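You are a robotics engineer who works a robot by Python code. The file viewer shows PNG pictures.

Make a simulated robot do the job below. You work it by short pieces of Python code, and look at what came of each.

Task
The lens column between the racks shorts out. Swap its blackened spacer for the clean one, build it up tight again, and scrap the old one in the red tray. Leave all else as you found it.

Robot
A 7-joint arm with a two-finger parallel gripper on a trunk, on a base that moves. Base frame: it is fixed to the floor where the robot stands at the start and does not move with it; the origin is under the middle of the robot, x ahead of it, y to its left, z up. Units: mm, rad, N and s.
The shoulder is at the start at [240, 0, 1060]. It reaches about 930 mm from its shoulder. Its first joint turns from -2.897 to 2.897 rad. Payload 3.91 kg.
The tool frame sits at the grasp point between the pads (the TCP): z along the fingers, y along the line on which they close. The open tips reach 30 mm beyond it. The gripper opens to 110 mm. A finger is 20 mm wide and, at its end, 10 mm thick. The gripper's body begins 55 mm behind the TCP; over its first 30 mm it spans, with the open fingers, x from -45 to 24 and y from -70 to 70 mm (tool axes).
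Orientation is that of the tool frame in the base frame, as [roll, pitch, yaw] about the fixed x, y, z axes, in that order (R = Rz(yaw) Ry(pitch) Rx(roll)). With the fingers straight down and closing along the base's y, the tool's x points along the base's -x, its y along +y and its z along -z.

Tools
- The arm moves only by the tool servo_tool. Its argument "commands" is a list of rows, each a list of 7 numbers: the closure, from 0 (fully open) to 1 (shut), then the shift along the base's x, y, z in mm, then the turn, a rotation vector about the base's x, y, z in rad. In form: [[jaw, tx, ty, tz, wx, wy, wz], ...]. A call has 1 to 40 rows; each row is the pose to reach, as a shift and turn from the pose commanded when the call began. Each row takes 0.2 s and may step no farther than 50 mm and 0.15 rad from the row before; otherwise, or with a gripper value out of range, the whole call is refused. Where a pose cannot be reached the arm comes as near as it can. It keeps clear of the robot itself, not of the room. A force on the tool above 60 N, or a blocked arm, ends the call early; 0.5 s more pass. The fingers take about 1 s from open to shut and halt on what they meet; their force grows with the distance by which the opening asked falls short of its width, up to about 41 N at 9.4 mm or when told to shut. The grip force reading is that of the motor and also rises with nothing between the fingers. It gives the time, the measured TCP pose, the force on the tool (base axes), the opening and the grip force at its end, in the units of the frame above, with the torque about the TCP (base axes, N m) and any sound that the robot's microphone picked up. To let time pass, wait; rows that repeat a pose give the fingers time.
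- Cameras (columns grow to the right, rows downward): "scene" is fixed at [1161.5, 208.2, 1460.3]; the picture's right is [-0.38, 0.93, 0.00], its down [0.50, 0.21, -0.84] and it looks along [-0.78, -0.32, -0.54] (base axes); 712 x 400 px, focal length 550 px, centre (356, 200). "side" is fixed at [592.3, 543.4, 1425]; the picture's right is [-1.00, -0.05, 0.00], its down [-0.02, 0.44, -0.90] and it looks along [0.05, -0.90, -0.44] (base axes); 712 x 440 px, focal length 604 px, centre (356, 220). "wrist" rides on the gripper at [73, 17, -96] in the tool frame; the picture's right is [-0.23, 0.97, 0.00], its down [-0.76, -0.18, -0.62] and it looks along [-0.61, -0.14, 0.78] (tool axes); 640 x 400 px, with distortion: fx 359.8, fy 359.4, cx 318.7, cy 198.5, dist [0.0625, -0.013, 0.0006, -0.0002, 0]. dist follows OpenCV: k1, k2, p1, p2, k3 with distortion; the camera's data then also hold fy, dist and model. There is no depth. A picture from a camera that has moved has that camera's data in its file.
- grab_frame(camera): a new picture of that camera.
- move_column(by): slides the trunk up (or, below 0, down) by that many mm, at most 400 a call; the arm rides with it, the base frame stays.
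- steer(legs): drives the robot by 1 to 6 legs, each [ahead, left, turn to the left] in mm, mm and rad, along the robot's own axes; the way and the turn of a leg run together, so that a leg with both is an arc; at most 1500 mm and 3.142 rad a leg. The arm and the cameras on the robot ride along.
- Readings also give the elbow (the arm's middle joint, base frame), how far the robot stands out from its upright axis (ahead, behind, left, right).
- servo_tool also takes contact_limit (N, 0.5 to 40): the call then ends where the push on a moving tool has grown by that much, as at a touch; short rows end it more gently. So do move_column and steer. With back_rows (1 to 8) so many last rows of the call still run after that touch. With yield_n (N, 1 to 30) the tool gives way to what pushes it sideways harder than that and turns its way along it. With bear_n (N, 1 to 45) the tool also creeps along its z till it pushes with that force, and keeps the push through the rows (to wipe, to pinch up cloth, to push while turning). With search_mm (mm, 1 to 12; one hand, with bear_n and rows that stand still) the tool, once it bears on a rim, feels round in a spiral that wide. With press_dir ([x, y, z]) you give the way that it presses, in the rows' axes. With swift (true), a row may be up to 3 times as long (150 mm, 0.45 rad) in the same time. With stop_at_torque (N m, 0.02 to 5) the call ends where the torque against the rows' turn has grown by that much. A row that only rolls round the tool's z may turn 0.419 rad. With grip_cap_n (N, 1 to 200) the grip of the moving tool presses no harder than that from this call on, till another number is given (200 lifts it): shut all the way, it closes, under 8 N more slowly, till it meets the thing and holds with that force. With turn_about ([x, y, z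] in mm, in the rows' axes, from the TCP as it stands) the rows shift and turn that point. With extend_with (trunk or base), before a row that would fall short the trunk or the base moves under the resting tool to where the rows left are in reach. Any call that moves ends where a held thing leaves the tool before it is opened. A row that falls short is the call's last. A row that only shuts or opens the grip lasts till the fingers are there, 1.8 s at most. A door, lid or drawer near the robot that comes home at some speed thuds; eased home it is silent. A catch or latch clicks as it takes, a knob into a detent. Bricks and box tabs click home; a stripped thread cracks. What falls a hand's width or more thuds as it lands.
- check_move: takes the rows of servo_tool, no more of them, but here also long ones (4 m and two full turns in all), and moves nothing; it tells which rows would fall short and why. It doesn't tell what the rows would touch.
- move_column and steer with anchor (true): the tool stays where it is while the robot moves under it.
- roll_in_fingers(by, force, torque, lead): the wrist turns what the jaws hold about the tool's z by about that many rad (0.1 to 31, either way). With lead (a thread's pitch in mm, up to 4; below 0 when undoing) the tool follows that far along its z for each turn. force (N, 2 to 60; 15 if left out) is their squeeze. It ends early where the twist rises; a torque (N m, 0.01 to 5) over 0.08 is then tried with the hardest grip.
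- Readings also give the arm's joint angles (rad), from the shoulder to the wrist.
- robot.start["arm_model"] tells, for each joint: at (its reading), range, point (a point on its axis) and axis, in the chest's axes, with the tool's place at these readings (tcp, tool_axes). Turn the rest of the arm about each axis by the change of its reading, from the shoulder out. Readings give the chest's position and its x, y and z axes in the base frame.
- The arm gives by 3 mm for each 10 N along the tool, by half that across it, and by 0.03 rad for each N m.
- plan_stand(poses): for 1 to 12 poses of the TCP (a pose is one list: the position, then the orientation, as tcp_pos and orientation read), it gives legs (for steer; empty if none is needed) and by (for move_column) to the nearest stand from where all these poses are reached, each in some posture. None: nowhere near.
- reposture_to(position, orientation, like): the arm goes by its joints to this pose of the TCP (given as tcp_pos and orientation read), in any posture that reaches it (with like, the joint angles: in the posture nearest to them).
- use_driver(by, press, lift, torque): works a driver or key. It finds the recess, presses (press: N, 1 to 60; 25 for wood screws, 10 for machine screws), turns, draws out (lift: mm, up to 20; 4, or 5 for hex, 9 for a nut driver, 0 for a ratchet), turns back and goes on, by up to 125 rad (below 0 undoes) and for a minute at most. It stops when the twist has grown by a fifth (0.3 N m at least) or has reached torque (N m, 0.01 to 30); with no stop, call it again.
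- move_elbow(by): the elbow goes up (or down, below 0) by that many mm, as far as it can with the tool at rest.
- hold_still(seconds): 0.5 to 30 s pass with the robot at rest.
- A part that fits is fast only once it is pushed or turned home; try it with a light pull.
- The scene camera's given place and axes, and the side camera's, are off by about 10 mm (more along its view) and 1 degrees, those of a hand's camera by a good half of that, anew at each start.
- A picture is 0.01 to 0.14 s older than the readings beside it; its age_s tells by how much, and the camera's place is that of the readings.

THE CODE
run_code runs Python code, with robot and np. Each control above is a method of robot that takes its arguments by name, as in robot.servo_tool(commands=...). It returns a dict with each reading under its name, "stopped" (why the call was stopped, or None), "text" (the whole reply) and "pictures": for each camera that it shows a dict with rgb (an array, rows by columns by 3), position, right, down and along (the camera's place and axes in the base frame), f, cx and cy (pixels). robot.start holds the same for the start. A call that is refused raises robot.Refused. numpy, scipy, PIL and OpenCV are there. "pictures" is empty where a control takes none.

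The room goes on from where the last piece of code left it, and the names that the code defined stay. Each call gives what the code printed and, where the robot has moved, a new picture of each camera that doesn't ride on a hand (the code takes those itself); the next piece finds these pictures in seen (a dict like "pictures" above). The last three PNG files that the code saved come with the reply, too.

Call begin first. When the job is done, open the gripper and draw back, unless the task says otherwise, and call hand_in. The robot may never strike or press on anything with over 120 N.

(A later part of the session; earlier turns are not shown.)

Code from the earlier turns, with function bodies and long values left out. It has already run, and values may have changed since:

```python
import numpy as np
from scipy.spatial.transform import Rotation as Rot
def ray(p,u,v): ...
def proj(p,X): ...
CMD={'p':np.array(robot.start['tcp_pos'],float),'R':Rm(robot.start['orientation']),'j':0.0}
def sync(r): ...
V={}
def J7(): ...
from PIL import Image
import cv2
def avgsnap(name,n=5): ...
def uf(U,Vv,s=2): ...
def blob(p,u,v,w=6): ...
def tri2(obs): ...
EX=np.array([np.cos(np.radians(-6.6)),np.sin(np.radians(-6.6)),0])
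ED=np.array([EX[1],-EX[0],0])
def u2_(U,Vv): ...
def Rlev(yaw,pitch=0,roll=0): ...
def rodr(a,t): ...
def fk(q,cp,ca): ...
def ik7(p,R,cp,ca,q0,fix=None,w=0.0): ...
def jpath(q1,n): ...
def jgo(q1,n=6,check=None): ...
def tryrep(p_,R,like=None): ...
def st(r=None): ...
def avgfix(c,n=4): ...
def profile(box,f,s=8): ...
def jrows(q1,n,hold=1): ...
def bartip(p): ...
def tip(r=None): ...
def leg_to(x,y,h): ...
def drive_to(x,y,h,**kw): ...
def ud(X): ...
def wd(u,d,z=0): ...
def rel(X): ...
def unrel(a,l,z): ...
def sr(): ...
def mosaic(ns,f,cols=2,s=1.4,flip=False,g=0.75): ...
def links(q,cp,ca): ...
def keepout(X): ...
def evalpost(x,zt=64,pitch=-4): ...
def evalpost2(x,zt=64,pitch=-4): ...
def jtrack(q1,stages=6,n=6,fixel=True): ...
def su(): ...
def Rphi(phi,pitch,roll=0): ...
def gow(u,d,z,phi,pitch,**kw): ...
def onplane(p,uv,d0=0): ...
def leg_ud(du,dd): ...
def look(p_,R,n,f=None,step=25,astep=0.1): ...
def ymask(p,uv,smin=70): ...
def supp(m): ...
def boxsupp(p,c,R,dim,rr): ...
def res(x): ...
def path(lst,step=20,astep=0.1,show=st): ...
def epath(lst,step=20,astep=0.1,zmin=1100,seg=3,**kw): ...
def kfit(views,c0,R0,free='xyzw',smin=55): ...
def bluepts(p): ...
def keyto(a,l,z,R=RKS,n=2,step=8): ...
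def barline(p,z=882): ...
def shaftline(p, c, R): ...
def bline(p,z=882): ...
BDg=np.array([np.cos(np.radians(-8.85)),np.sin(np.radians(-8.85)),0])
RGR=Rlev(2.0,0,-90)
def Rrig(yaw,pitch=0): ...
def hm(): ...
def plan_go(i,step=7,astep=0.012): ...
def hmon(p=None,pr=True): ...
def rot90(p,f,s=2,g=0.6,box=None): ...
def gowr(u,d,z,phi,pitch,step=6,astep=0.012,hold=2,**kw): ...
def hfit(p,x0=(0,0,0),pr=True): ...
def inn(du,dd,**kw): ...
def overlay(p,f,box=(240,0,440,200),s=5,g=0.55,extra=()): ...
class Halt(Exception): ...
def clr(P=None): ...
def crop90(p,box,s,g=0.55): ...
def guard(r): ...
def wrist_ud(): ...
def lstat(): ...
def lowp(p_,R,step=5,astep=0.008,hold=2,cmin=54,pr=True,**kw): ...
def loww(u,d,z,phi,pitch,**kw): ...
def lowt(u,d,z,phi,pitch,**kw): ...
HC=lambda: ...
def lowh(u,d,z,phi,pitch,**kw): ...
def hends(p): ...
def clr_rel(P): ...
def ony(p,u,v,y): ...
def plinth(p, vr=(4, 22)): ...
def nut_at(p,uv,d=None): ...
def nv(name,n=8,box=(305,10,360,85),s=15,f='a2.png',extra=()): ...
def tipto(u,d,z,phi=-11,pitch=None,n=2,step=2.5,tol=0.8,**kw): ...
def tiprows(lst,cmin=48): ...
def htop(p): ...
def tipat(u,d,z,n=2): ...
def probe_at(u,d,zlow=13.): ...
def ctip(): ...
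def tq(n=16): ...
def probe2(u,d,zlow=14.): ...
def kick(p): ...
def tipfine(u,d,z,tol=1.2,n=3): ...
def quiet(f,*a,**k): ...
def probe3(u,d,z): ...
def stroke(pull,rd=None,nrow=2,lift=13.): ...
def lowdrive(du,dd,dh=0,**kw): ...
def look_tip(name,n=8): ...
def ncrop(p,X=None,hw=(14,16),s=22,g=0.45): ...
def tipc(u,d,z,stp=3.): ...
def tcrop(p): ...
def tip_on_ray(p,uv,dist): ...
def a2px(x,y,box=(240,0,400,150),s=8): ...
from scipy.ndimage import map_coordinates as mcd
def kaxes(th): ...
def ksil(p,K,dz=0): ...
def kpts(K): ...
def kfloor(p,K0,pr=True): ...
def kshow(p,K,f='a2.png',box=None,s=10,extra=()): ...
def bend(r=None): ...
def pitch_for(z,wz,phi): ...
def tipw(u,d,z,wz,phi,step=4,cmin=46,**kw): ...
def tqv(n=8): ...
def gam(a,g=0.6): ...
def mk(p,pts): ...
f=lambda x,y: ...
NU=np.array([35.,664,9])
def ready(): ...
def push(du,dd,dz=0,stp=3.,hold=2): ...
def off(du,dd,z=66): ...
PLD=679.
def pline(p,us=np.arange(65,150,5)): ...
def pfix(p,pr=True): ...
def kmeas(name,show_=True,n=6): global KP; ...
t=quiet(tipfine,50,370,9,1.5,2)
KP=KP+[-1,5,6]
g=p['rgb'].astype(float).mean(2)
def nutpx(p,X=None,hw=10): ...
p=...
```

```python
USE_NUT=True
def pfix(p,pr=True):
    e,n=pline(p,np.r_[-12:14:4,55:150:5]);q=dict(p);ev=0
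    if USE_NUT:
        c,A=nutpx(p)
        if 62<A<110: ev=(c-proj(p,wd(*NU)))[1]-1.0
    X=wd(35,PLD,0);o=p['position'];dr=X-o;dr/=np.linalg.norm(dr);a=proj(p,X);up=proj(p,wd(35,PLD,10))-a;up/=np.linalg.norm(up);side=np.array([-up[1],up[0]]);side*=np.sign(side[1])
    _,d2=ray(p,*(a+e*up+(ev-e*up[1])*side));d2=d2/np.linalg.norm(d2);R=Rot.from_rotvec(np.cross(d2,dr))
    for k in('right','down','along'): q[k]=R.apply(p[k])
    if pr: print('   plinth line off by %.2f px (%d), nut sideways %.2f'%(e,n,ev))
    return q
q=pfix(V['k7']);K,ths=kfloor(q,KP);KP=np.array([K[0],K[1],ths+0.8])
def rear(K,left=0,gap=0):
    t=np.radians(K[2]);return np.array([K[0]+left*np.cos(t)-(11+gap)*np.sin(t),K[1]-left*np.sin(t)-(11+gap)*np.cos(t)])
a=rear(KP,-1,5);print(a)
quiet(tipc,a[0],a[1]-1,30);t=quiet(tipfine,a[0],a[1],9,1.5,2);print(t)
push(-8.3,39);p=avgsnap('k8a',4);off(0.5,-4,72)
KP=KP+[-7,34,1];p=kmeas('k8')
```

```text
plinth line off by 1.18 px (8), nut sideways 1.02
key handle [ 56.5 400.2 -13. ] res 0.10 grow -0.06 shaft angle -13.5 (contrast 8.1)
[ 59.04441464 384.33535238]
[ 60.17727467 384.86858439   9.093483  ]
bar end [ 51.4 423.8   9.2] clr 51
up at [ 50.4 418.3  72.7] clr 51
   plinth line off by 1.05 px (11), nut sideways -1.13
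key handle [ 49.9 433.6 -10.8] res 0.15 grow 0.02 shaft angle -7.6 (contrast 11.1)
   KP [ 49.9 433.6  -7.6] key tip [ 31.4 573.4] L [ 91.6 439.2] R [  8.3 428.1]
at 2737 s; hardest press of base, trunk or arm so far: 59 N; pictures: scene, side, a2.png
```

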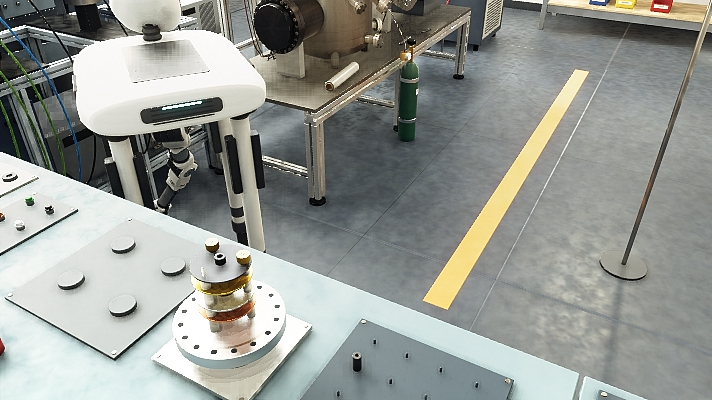

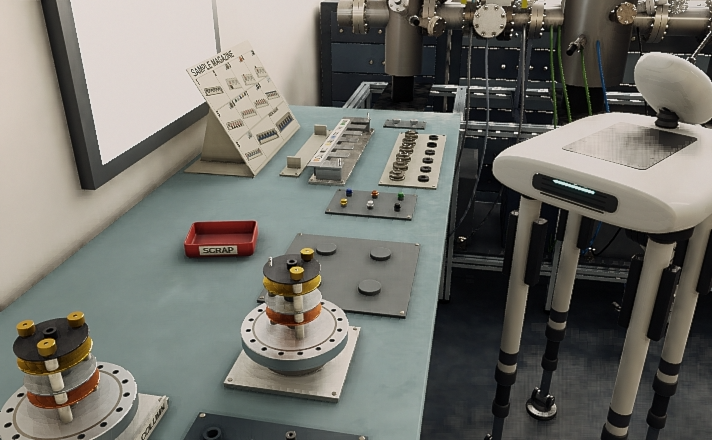

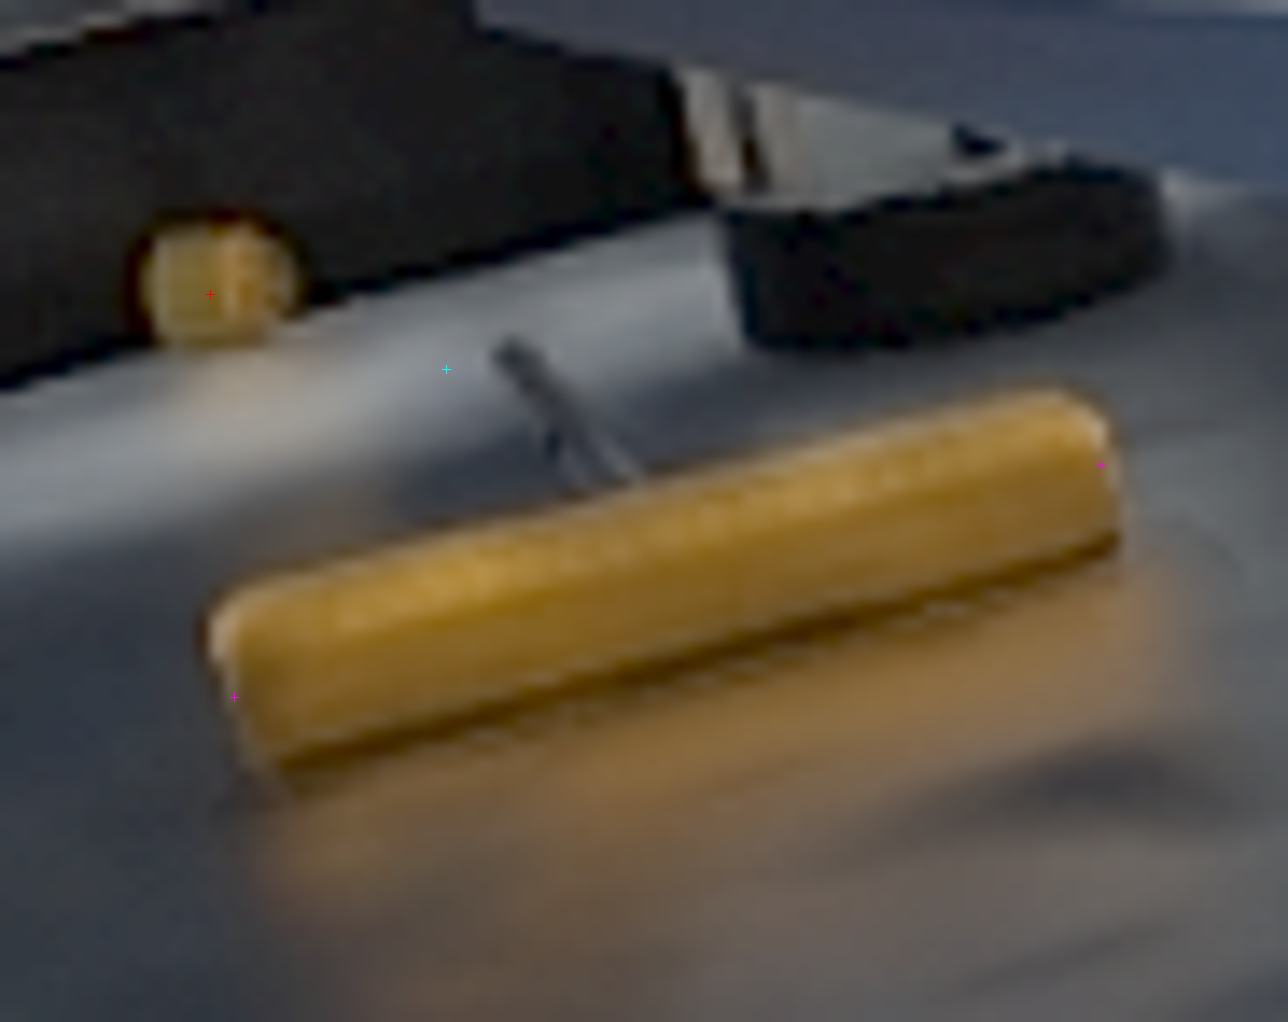

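```python
KP=np.array([49.6,434.2,-11.0])
quiet(tipw,105,415,60,126,-11);lstat();ready()
lowdrive(-62,28)
quiet(tipw,52,418,35,126,-11);lstat()
a=rear(KP,0,4);t=quiet(tipfine,a[0],a[1],9,1.5,2);print(t,a)
push(42.3-t[0],468-t[1]);lstat();off(0.5,-4,72)
KP=KP+[-9,44,0];p=kmeas('k9')
```

```text
predicted clearance 44 err 0.1 [ 0.3   0.74 -2.13  0.83 -1.55 -0.83 -1.87]

Traceback (most recent call last):
  File "code270", line 13, in quiet
    with contextlib.redirect_stdout(b): return f(*a,**k)
                                               ~^^^^^^^^
  File "code305", line 5, in tipw
    return lowt(u,d,z,phi,pitch_for(z,wz,phi),step=step,astep=0.008,hold=2,cmin=cmin,**kw)
  File "code245", line 22, in lowt
    R=Rrig(-96.6+phi,pitch);return lowp(wd(u,d,z)-R.apply(HT),R,**kw)
                                   ~~~~^^^^^^^^^^^^^^^^^^^^^^^^^^^^^^
  File "code245", line 13, in lowp
    if clr(P)<cmin or e>3: print('predicted clearance %.0f err %.1f'%(clr(P),e),q.round(2));raise Halt('too near the base')
                                                                                            ^^^^^^^^^^^^^^^^^^^^^^^^^^^^^^^
Halt: too near the base
at 2737 s; hardest press of base, trunk or arm so far: 59 N; pictures: none, as the robot has not moved
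```

```python
lowdrive(-30,25)
quiet(tipw,60,420,45,127,-11,cmin=44);lstat()
lowdrive(-32,5) if clr()>=49 else print('no drive')
quiet(tipw,52,418,35,126,-11,cmin=44);lstat()
```

```text
after drive clr 48
q [ 0.26  0.77 -2.16  0.67 -1.62 -0.86 -1.67] h 690.2 clr 49 base [ 416. -736.] el [ 105. -375.  418.] wr [ 103.1 -165.7  125.1] phi -10.51 pitch -4.80 tip [ 30.  448.3  71.2]
predicted clearance 44 err 0.1 [ 0.39  0.75 -2.19  0.89 -1.56 -0.81 -1.87]

Traceback (most recent call last):
  File "code270", line 13, in quiet
    with contextlib.redirect_stdout(b): return f(*a,**k)
                                               ~^^^^^^^^
  File "code305", line 5, in tipw
    return lowt(u,d,z,phi,pitch_for(z,wz,phi),step=step,astep=0.008,hold=2,cmin=cmin,**kw)
  File "code245", line 22, in lowt
    R=Rrig(-96.6+phi,pitch);return lowp(wd(u,d,z)-R.apply(HT),R,**kw)
                                   ~~~~^^^^^^^^^^^^^^^^^^^^^^^^^^^^^^
  File "code245", line 13, in lowp
    if clr(P)<cmin or e>3: print('predicted clearance %.0f err %.1f'%(clr(P),e),q.round(2));raise Halt('too near the base')
                                                                                            ^^^^^^^^^^^^^^^^^^^^^^^^^^^^^^^
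Halt: too near the base
at 2740 s; hardest press of base, trunk or arm so far: 59 N; pictures: scene, side
```

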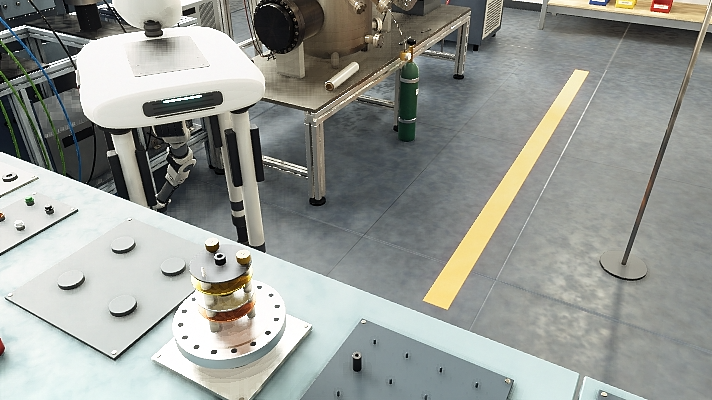

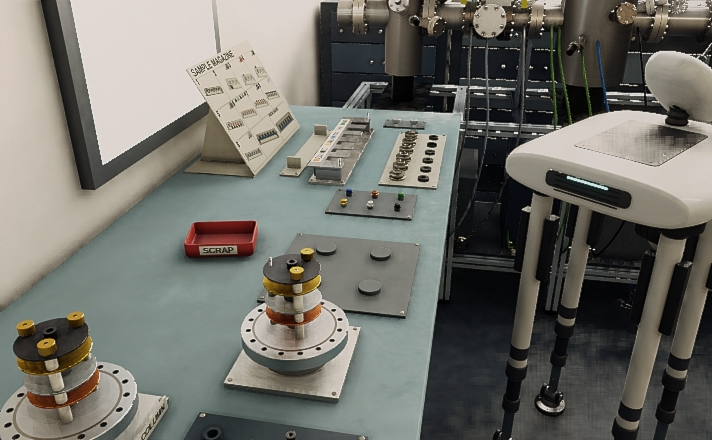

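```python
def phi_now():
    b=(CMD['R']*RGR.inv()).apply(BDg);return np.degrees(np.arctan2(b@EX,b@ED))
def cwz(): return (CMD['p']-CMD['R'].apply([0,0,205]))[2]
def bgo(u,d,z,wz=126,phi=None,seg=12,pr=True):
    a=np.array([*ctip(),cwz(),phi_now()]);b=np.array([u,d,z,wz,a[4] if phi is None else phi]);k=max(1,int(np.ceil(max(np.abs((b-a)[:2]).max()/seg,abs(b[2]-a[2])/35,abs(b[3]-a[3])/15,abs(b[4]-a[4])/1.5))));cs=[]
    for i in range(k):
        quiet(tipw,*(a+(b-a)*(i+1)/k),step=6,cmin=43);cs.append(clr())
        if cs[-1]<43.5: lstat();raise Halt('clearance')
    if pr: print('min clr %.0f'%min(cs));lstat()
bgo(52,418,40,126,-11)
a=rear(KP,0,4);quiet(tipc,a[0],a[1],20);t=quiet(tipfine,a[0],a[1],9,1.5,2);print(t,a)
push(43.3-t[0],463-t[1]);lstat();off(0.5,-4,72)
KP=KP+[-8,39,0];p=kmeas('k9')
```

```text
min clr 46
q [ 0.39  0.78 -2.23  0.88 -1.54 -0.83 -1.85] h 689.7 clr 47 base [ 416. -736.] el [  83. -400.  417.] wr [ 129.  -191.1  124.7] phi -10.93 pitch -7.52 tip [ 52.1 419.1  41.5]
[ 53.41190048 418.20286872   8.90674757] [ 52.46213493 419.47559225]
bar end [ 41.3 463.6   8. ] clr 50
q [ 0.13  0.78 -2.14  0.58 -1.54 -0.76 -1.64] h 689.7 clr 50 base [ 416. -736.] el [ 127. -354.  419.] wr [ 115.6 -141.2  126. ] phi -10.78 pitch -10.79 tip [ 41.3 463.6   8. ]
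up at [ 40.3 459.6  72.4] clr 49
   plinth line off by -0.33 px (11), nut sideways -0.07
key handle [ 40.6 478.4  -6.7] res 0.16 grow -0.36 shaft angle -10.0 (contrast 30.4)
   KP [ 40.6 478.4 -10. ] key tip [ 16.2 617.2] L [ 82.  485.7] R [ -0.7 471.1]
at 2753 s; hardest press of base, trunk or arm so far: 59 N; pictures: scene, side, a2.png
```

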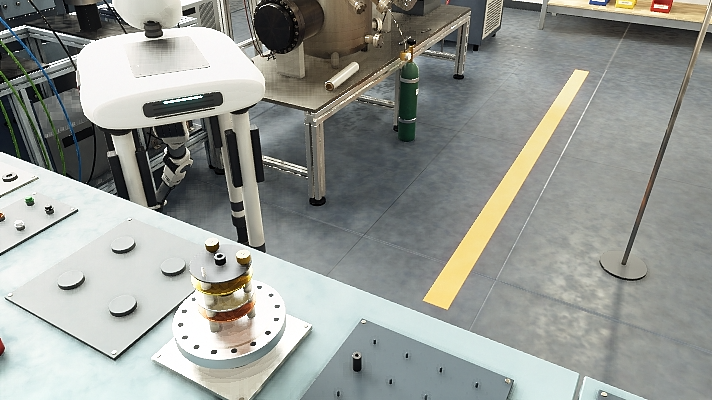

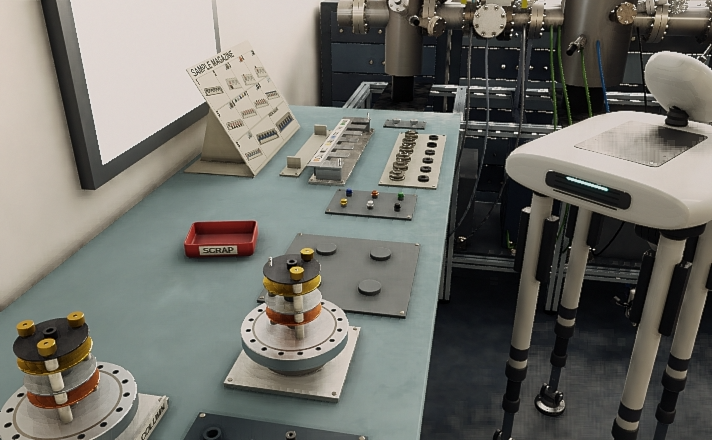

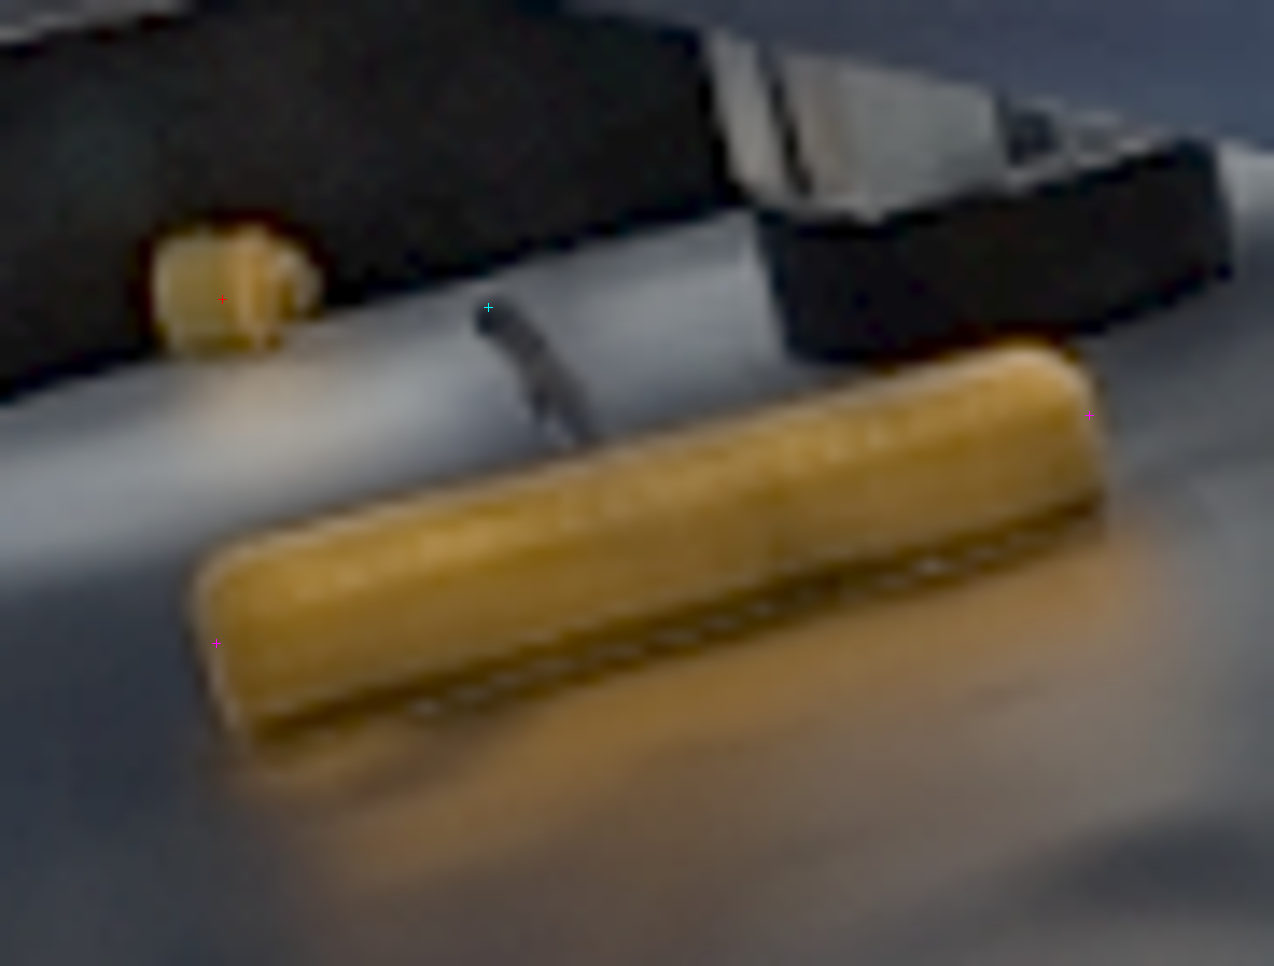

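```python
KP=np.array([40.2,476,-10.3])
bgo(44,452,40,126,-11)
if clr()>=49: lowdrive(-14,36)
else: print('clr',clr())
bgo(43,458,35,126,-11)
a=rear(KP,0,4);quiet(tipc,a[0],a[1],20);t=quiet(tipfine,a[0],a[1],9,1.5,2);print(t,a)
push(33.5-t[0],510-t[1]);lstat();off(0.5,-4,72)
KP=KP+[-9,45,0];p=kmeas('k10')
```

```text
min clr 49
q [ 0.23  0.77 -2.16  0.7  -1.55 -0.81 -1.73] h 689.7 clr 49 base [ 416. -736.] el [ 109. -370.  418.] wr [ 120.4 -158.3  125.9] phi -10.88 pitch -7.86 tip [ 44.1 451.5  39.1]
after drive clr 47
q [ 0.22  0.77 -2.16  0.68 -1.55 -0.81 -1.71] h 689.0 clr 47 base [ 399. -699.] el [  97. -332.  418.] wr [ 103.6 -120.1  123.7] phi -10.88 pitch -7.86 tip [ 27.3 489.7  36.9]
q [ 0.37  0.77 -2.21  0.87 -1.54 -0.81 -1.86] h 689.0 clr 42 base [ 399. -699.] el [  74. -361.  415.] wr [ 121.4 -150.6  124.7] phi -10.98 pitch -8.32 tip [ 44.1 458.3  33. ]
Traceback (most recent call last):
  File "code321", line 5, in <module>
    bgo(43,458,35,126,-11)
    ~~~^^^^^^^^^^^^^^^^^^^
  File "code320", line 8, in bgo
    if cs[-1]<43.5: lstat();raise Halt('clearance')
                            ^^^^^^^^^^^^^^^^^^^^^^^
Halt: clearance
at 2759 s; hardest press of base, trunk or arm so far: 59 N; pictures: scene, side
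```

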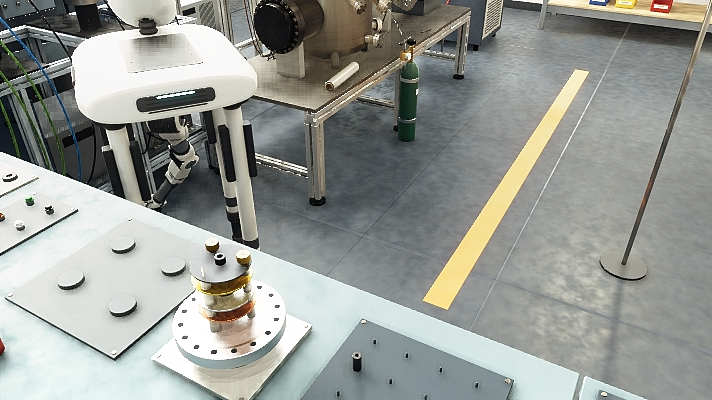

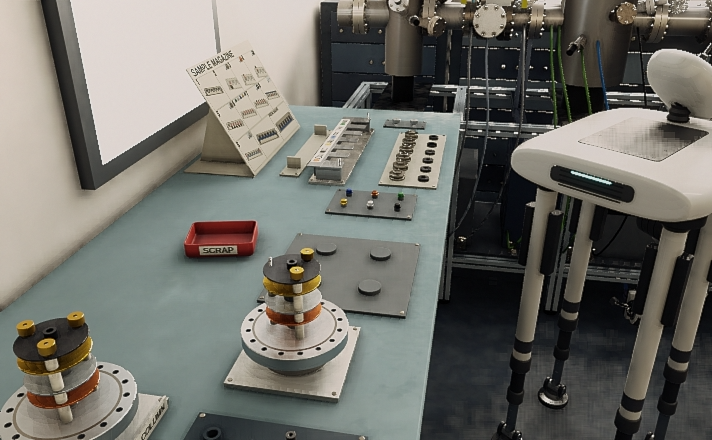

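```python
r=robot.move_column(by=10);sync(r);guard(r);lstat()
r=robot.move_elbow(by=20);sync(r);guard(r);lstat()
bgo(43,460,35,127,-11)
```

```text
q [ 0.38  0.77 -2.21  0.88 -1.53 -0.81 -1.87] h 697.9 clr 49 base [ 399. -699.] el [  72. -362.  425.] wr [ 121.1 -150.7  134.6] phi -10.98 pitch -8.32 tip [ 43.8 458.3  42.9]
q [ 0.26  0.86 -2.4   0.88 -1.28 -0.93 -1.84] h 698.5 clr 67 base [ 399. -699.] el [  72. -331.  444.] wr [ 121.3 -150.6  135. ] phi -10.98 pitch -8.32 tip [ 44.  458.3  43.3]
min clr 58
q [ 0.26  0.81 -2.33  0.81 -1.37 -0.9  -1.8 ] h 699.0 clr 58 base [ 399. -699.] el [  82. -337.  434.] wr [ 117.9 -147.6  127.2] phi -10.82 pitch -8.38 tip [ 42.4 461.4  35. ]
at 2762 s; hardest press of base, trunk or arm so far: 59 N; pictures: scene, side
```

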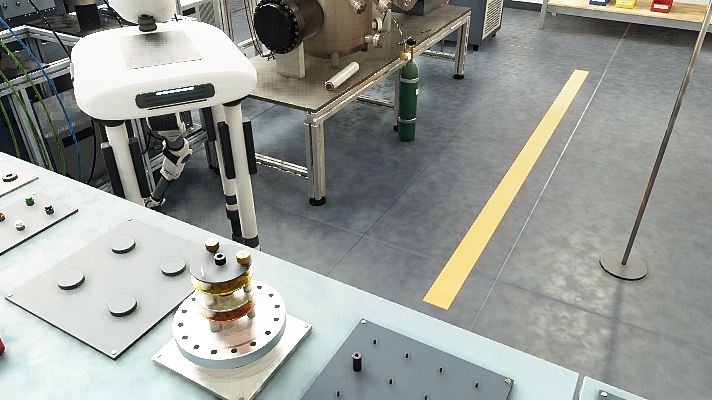

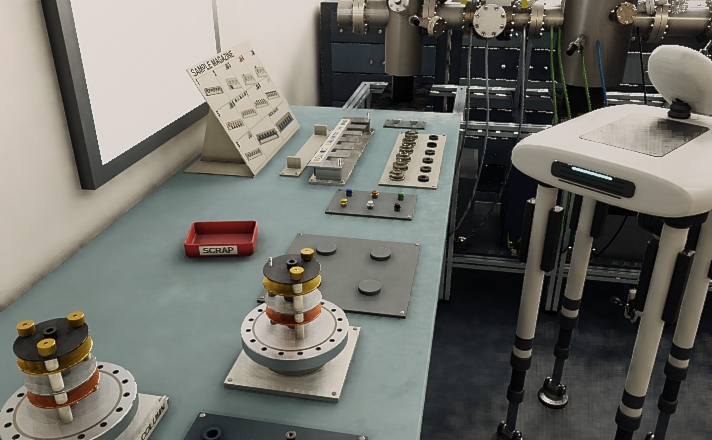

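```python
a=rear(KP,0,4);quiet(tipc,a[0],a[1],9,6);t=ud(tip());print(t,a)
push(36-t[0],497-t[1],9-t[2]);lstat();off(0.5,-4,72)
KP=KP+[-7,32,0];p=kmeas('k10')
```

```text
[ 42.69739818 462.62182615   8.12617918] [ 42.88203323 461.24172443]
bar end [ 36.9 496.2   8.8] clr 50
q [ 0.09  0.76 -2.16  0.55 -1.49 -0.78 -1.63] h 698.6 clr 50 base [ 399. -699.] el [ 124. -316.  424.] wr [ 112.8 -108.1  128.1] phi -10.94 pitch -10.91 tip [ 36.9 496.2   8.8]
up at [ 36.5 490.3  73.4] clr 50
   plinth line off by 1.00 px (11), nut sideways -1.20
key handle [ 33.1 509.7 -18. ] res 0.24 grow -0.31 shaft angle -10.5 (contrast 32.0)
   KP [ 33.1 509.7 -10.5] key tip [  7.5 648.3] L [ 74.4 517.3] R [ -8.2 502.1]
at 2768 s; hardest press of base, trunk or arm so far: 59 N; pictures: scene, side, a2.png
```

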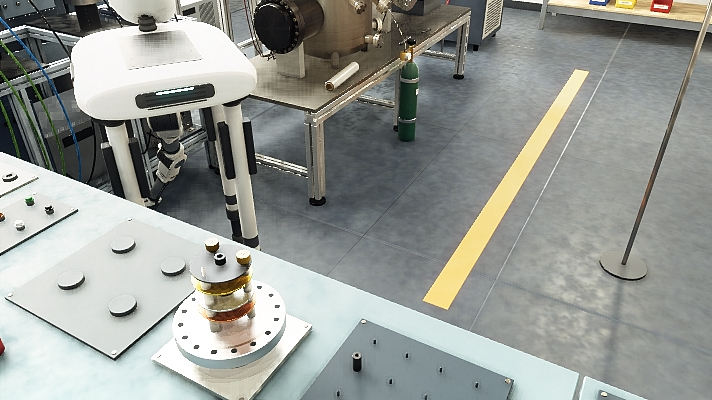

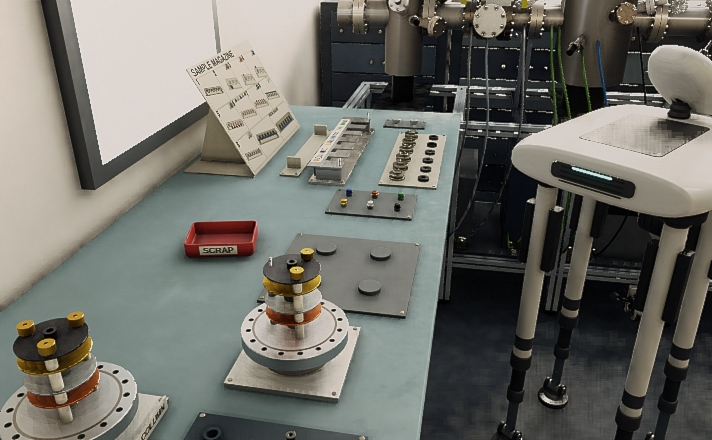

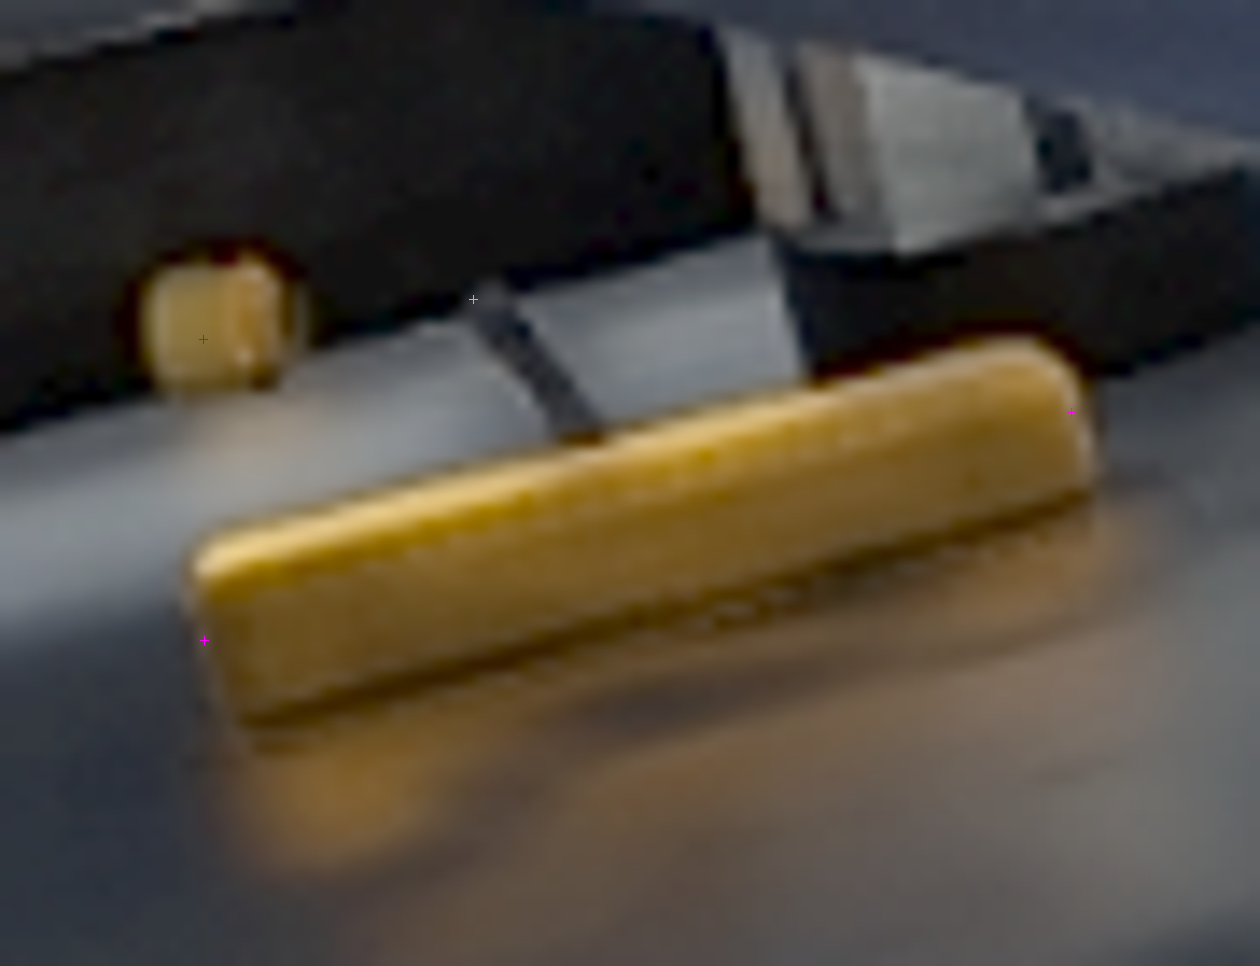

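```python
KP=np.array([34,508.5,-10.8])
bgo(38,470,45,126,-11)
if clr()>=49: lowdrive(-8,33)
else: print('clr',clr())
bgo(37,492,35,126,-11)
a=rear(KP,0,3);quiet(tipc,a[0],a[1],9,6);t=ud(tip());print(t,a)
push(33.3-t[0],513-t[1],9-t[2]);lstat();off(0.5,-4,72)
KP=KP+[-3,15,0];p=kmeas('k11')
```

```text
min clr 50
q [ 0.26  0.76 -2.21  0.74 -1.51 -0.86 -1.76] h 698.6 clr 50 base [ 399. -699.] el [  92. -343.  424.] wr [ 116.5 -140.   125.5] phi -11.08 pitch -7.16 tip [ 37.9 470.6  46.3]
after drive clr 55
q [ 0.3   0.76 -2.22  0.78 -1.51 -0.86 -1.79] h 698.4 clr 54 base [ 397. -669.] el [  78. -315.  424.] wr [ 111.3 -111.7  126.7] phi -11.08 pitch -7.27 tip [ 32.7 498.6  46.3]
min clr 54
q [ 0.32  0.76 -2.23  0.82 -1.5  -0.85 -1.82] h 698.4 clr 54 base [ 397. -669.] el [  74. -320.  423.] wr [ 115.7 -117.7  126.6] phi -11.16 pitch -8.21 tip [ 36.5 491.2  36.2]
[ 35.71615317 494.06604063   9.1083661 ] [ 36.6233384  494.74797849]
bar end [ 34.8 512.3   9.9] clr 55
q [ 0.19  0.76 -2.18  0.68 -1.48 -0.78 -1.74] h 698.4 clr 55 base [ 397. -669.] el [  96. -298.  424.] wr [112.6 -92.2 127. ] phi -11.11 pitch -10.69 tip [ 34.8 512.3   9.9]
up at [ 34.4 508.8  68.8] clr 55
   plinth line off by 0.56 px (12), nut sideways -1.31
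key handle [ 31.4 529.  -16.2] res 0.26 grow -0.85 shaft angle -12.0 (contrast 21.2)
   KP [ 31.4 529.  -12. ] key tip [  2.2 667. ] L [ 72.5 537.7] R [ -9.6 520.3]
at 2779 s; hardest press of base, trunk or arm so far: 59 N; pictures: scene, side, a2.png
```

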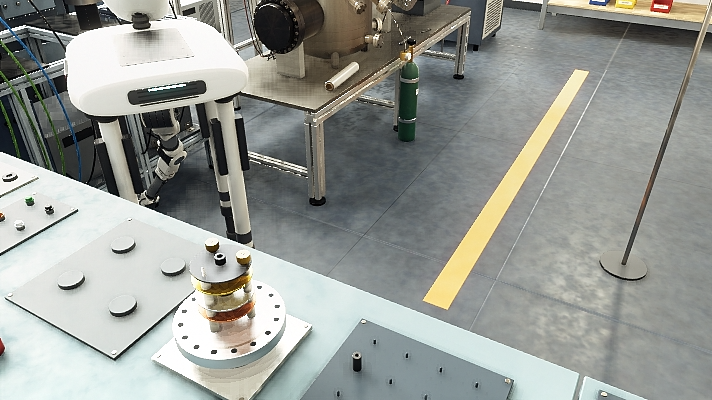

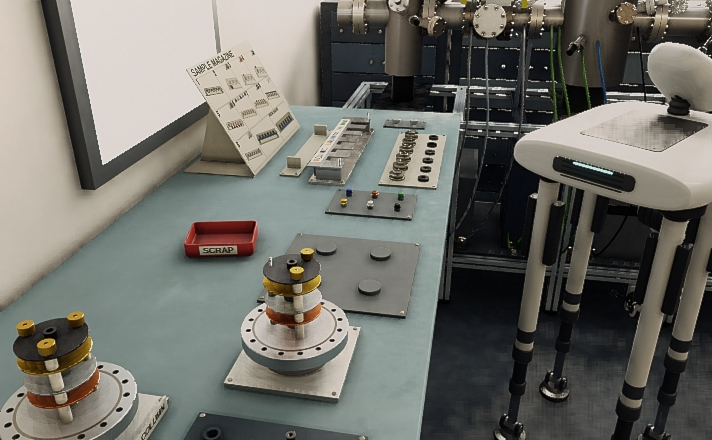

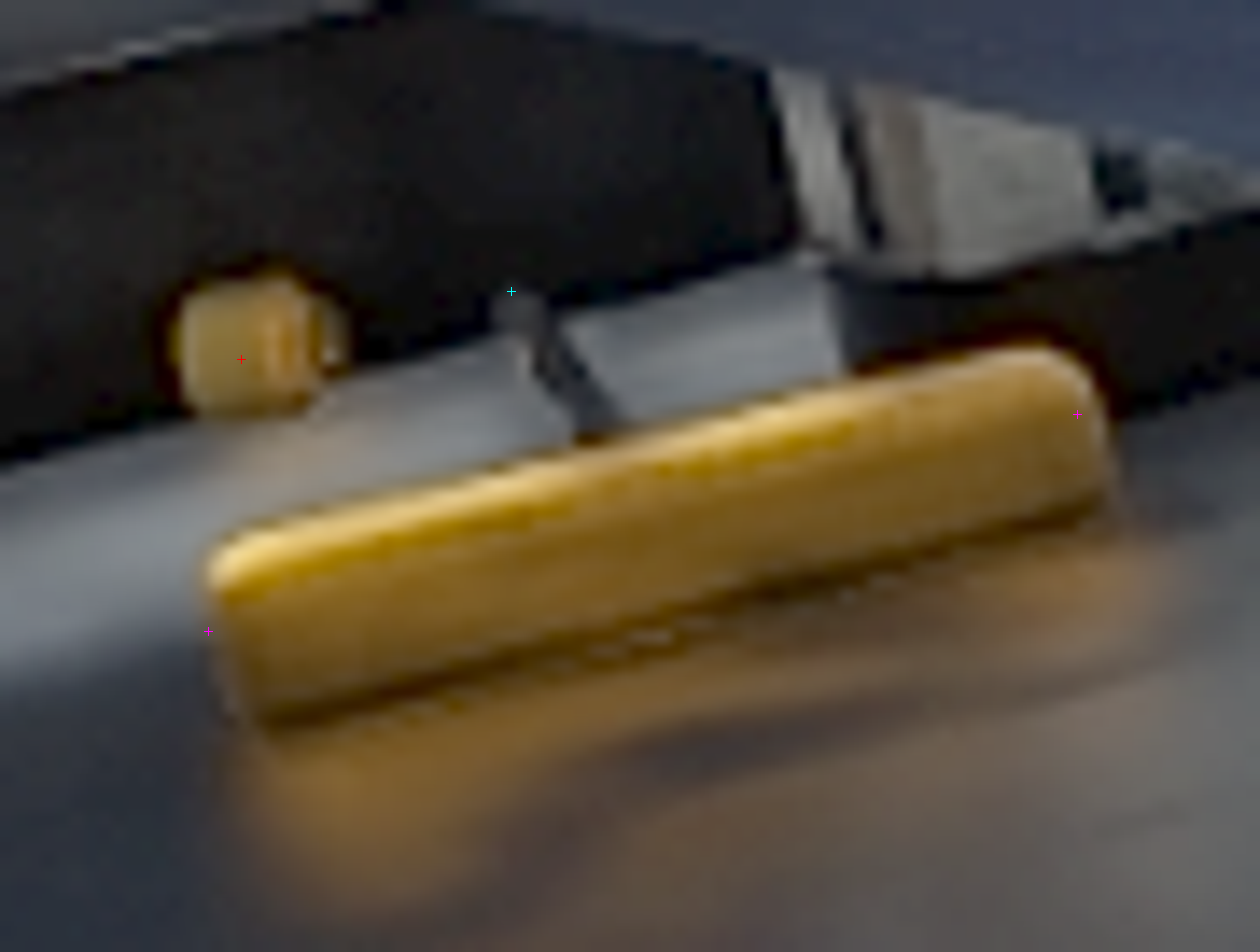

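```python
KP=np.array([32,524.5,-11.5])
bgo(-3.5,499,35,126,-13.5)
quiet(tipc,-3.5,500,9,6);t=ud(tip());print(t)
push(-6-t[0],513-t[1],9-t[2]);p=avgsnap('k12a',3)
t=push(-2,11);print(tqv(4));lstat();p=avgsnap('k12b',5);overlay(p,'a3.png',box=(315,0,375,90),s=12)
USE_NUT=False
off(0.5,-4,72);KP=np.array([31,535,3.]);p=kmeas('k12')
```

```text
min clr 54
q [ 0.28  0.76 -2.2   0.74 -1.49 -0.83 -1.78] h 698.4 clr 55 base [ 397. -669.] el [  80. -312.  424.] wr [  98.6 -106.4  127.3] phi -13.30 pitch -8.58 tip [ -3.1 498.5  32.7]
[ -0.57035619 500.03082165  10.22280482]
bar end [ -7.1 512.6   9.3] clr 54
bar end [-10.7 523.    7.3] clr 53
[0.258 0.018 0.56 ]
q [ 0.09  0.75 -2.14  0.5  -1.49 -0.78 -1.61] h 698.4 clr 54 base [ 397. -669.] el [ 117. -284.  422.] wr [ 91.6 -77.5 126.7] phi -13.41 pitch -10.90 tip [-10.3 523.    7.3]
up at [ -8.2 521.4  73. ] clr 54
   plinth line off by 1.87 px (7), nut sideways 0.00
key handle [ 20.3 559.7  -6.6] res 0.72 grow -3.82 shaft angle 2.9 (contrast 18.4)
   KP [ 20.3 559.7   2.9] key tip [ 27.4 700.5] L [ 62.3 557.6] R [-21.6 561.8]
at 2792 s; hardest press of base, trunk or arm so far: 59 N; pictures: scene, side, a3.png, a2.png
```

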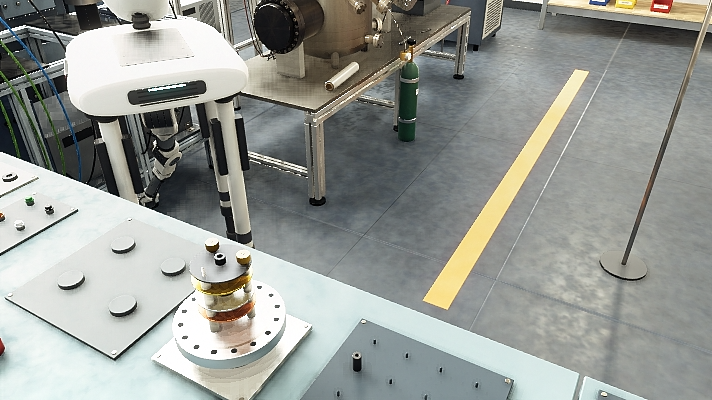

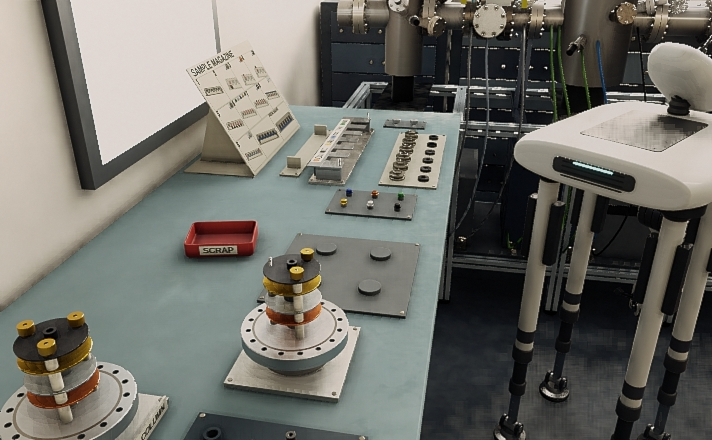

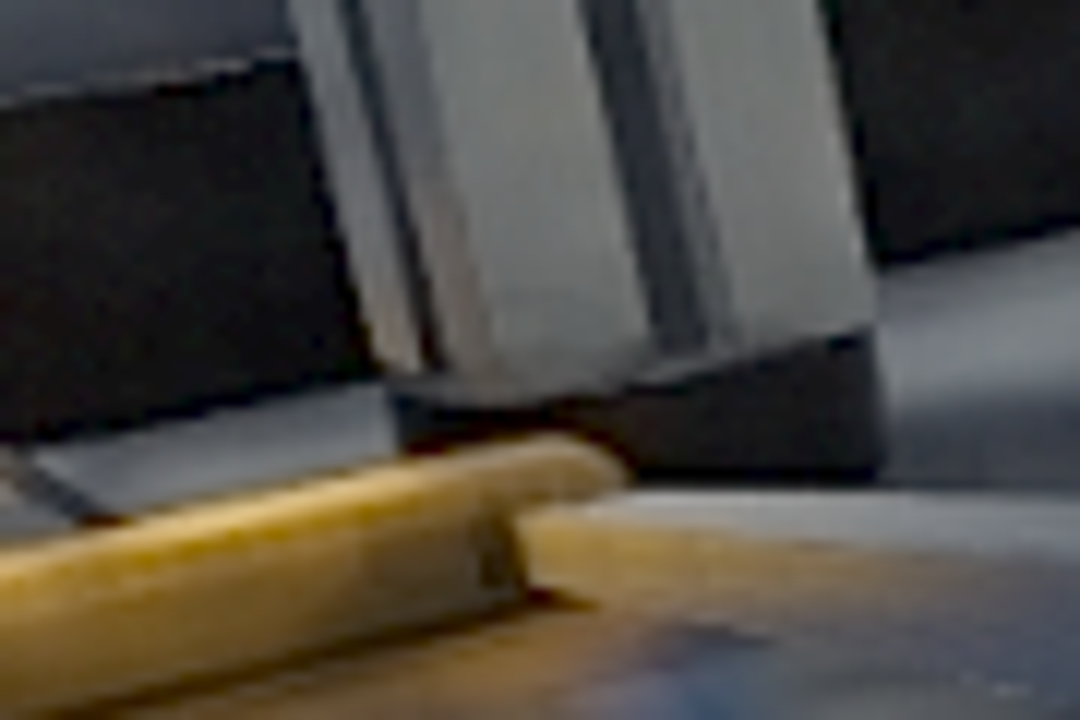

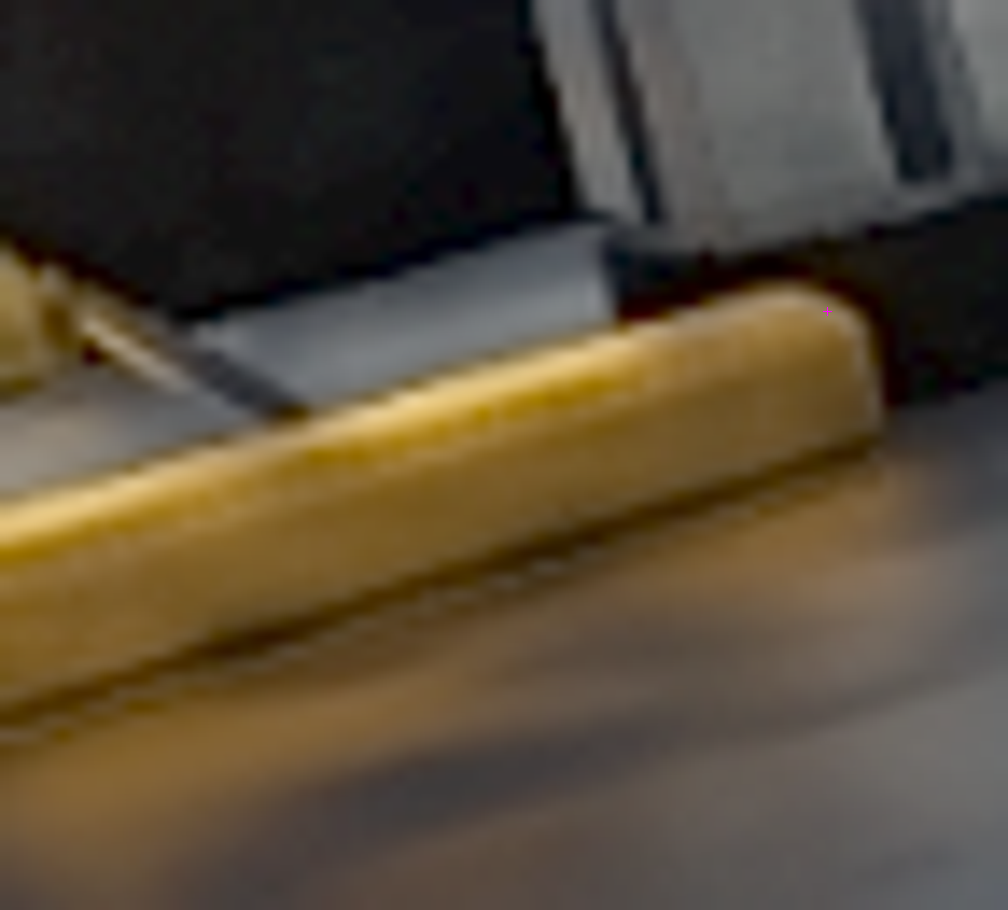

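```python
bgo(45,520,72,126,-9.5)
KP=np.array([31,535,1.]);p=kmeas('k12',n=8)
Image.fromarray(ncrop(p,s=24,hw=(14,22))).save('a3.png')
```

```text
min clr 54
q [ 0.21  0.76 -2.2   0.68 -1.55 -0.89 -1.71] h 698.4 clr 55 base [ 397. -669.] el [  92. -300.  424.] wr [108.1 -95.1 126.3] phi -9.32 pitch -4.90 tip [ 47.9 520.1  71.3]
   plinth line off by 0.35 px (15), nut sideways 0.00
key handle [ 24.5 546.2  -7.7] res 0.28 grow -1.19 shaft angle -0.7 (contrast 10.4)
   KP [ 24.5 546.2  -0.7] key tip [ 22.8 687.2] L [ 66.5 546.7] R [-17.5 545.7]
at 2797 s; hardest press of base, trunk or arm so far: 59 N; pictures: scene, side, a2.png, a3.png
```

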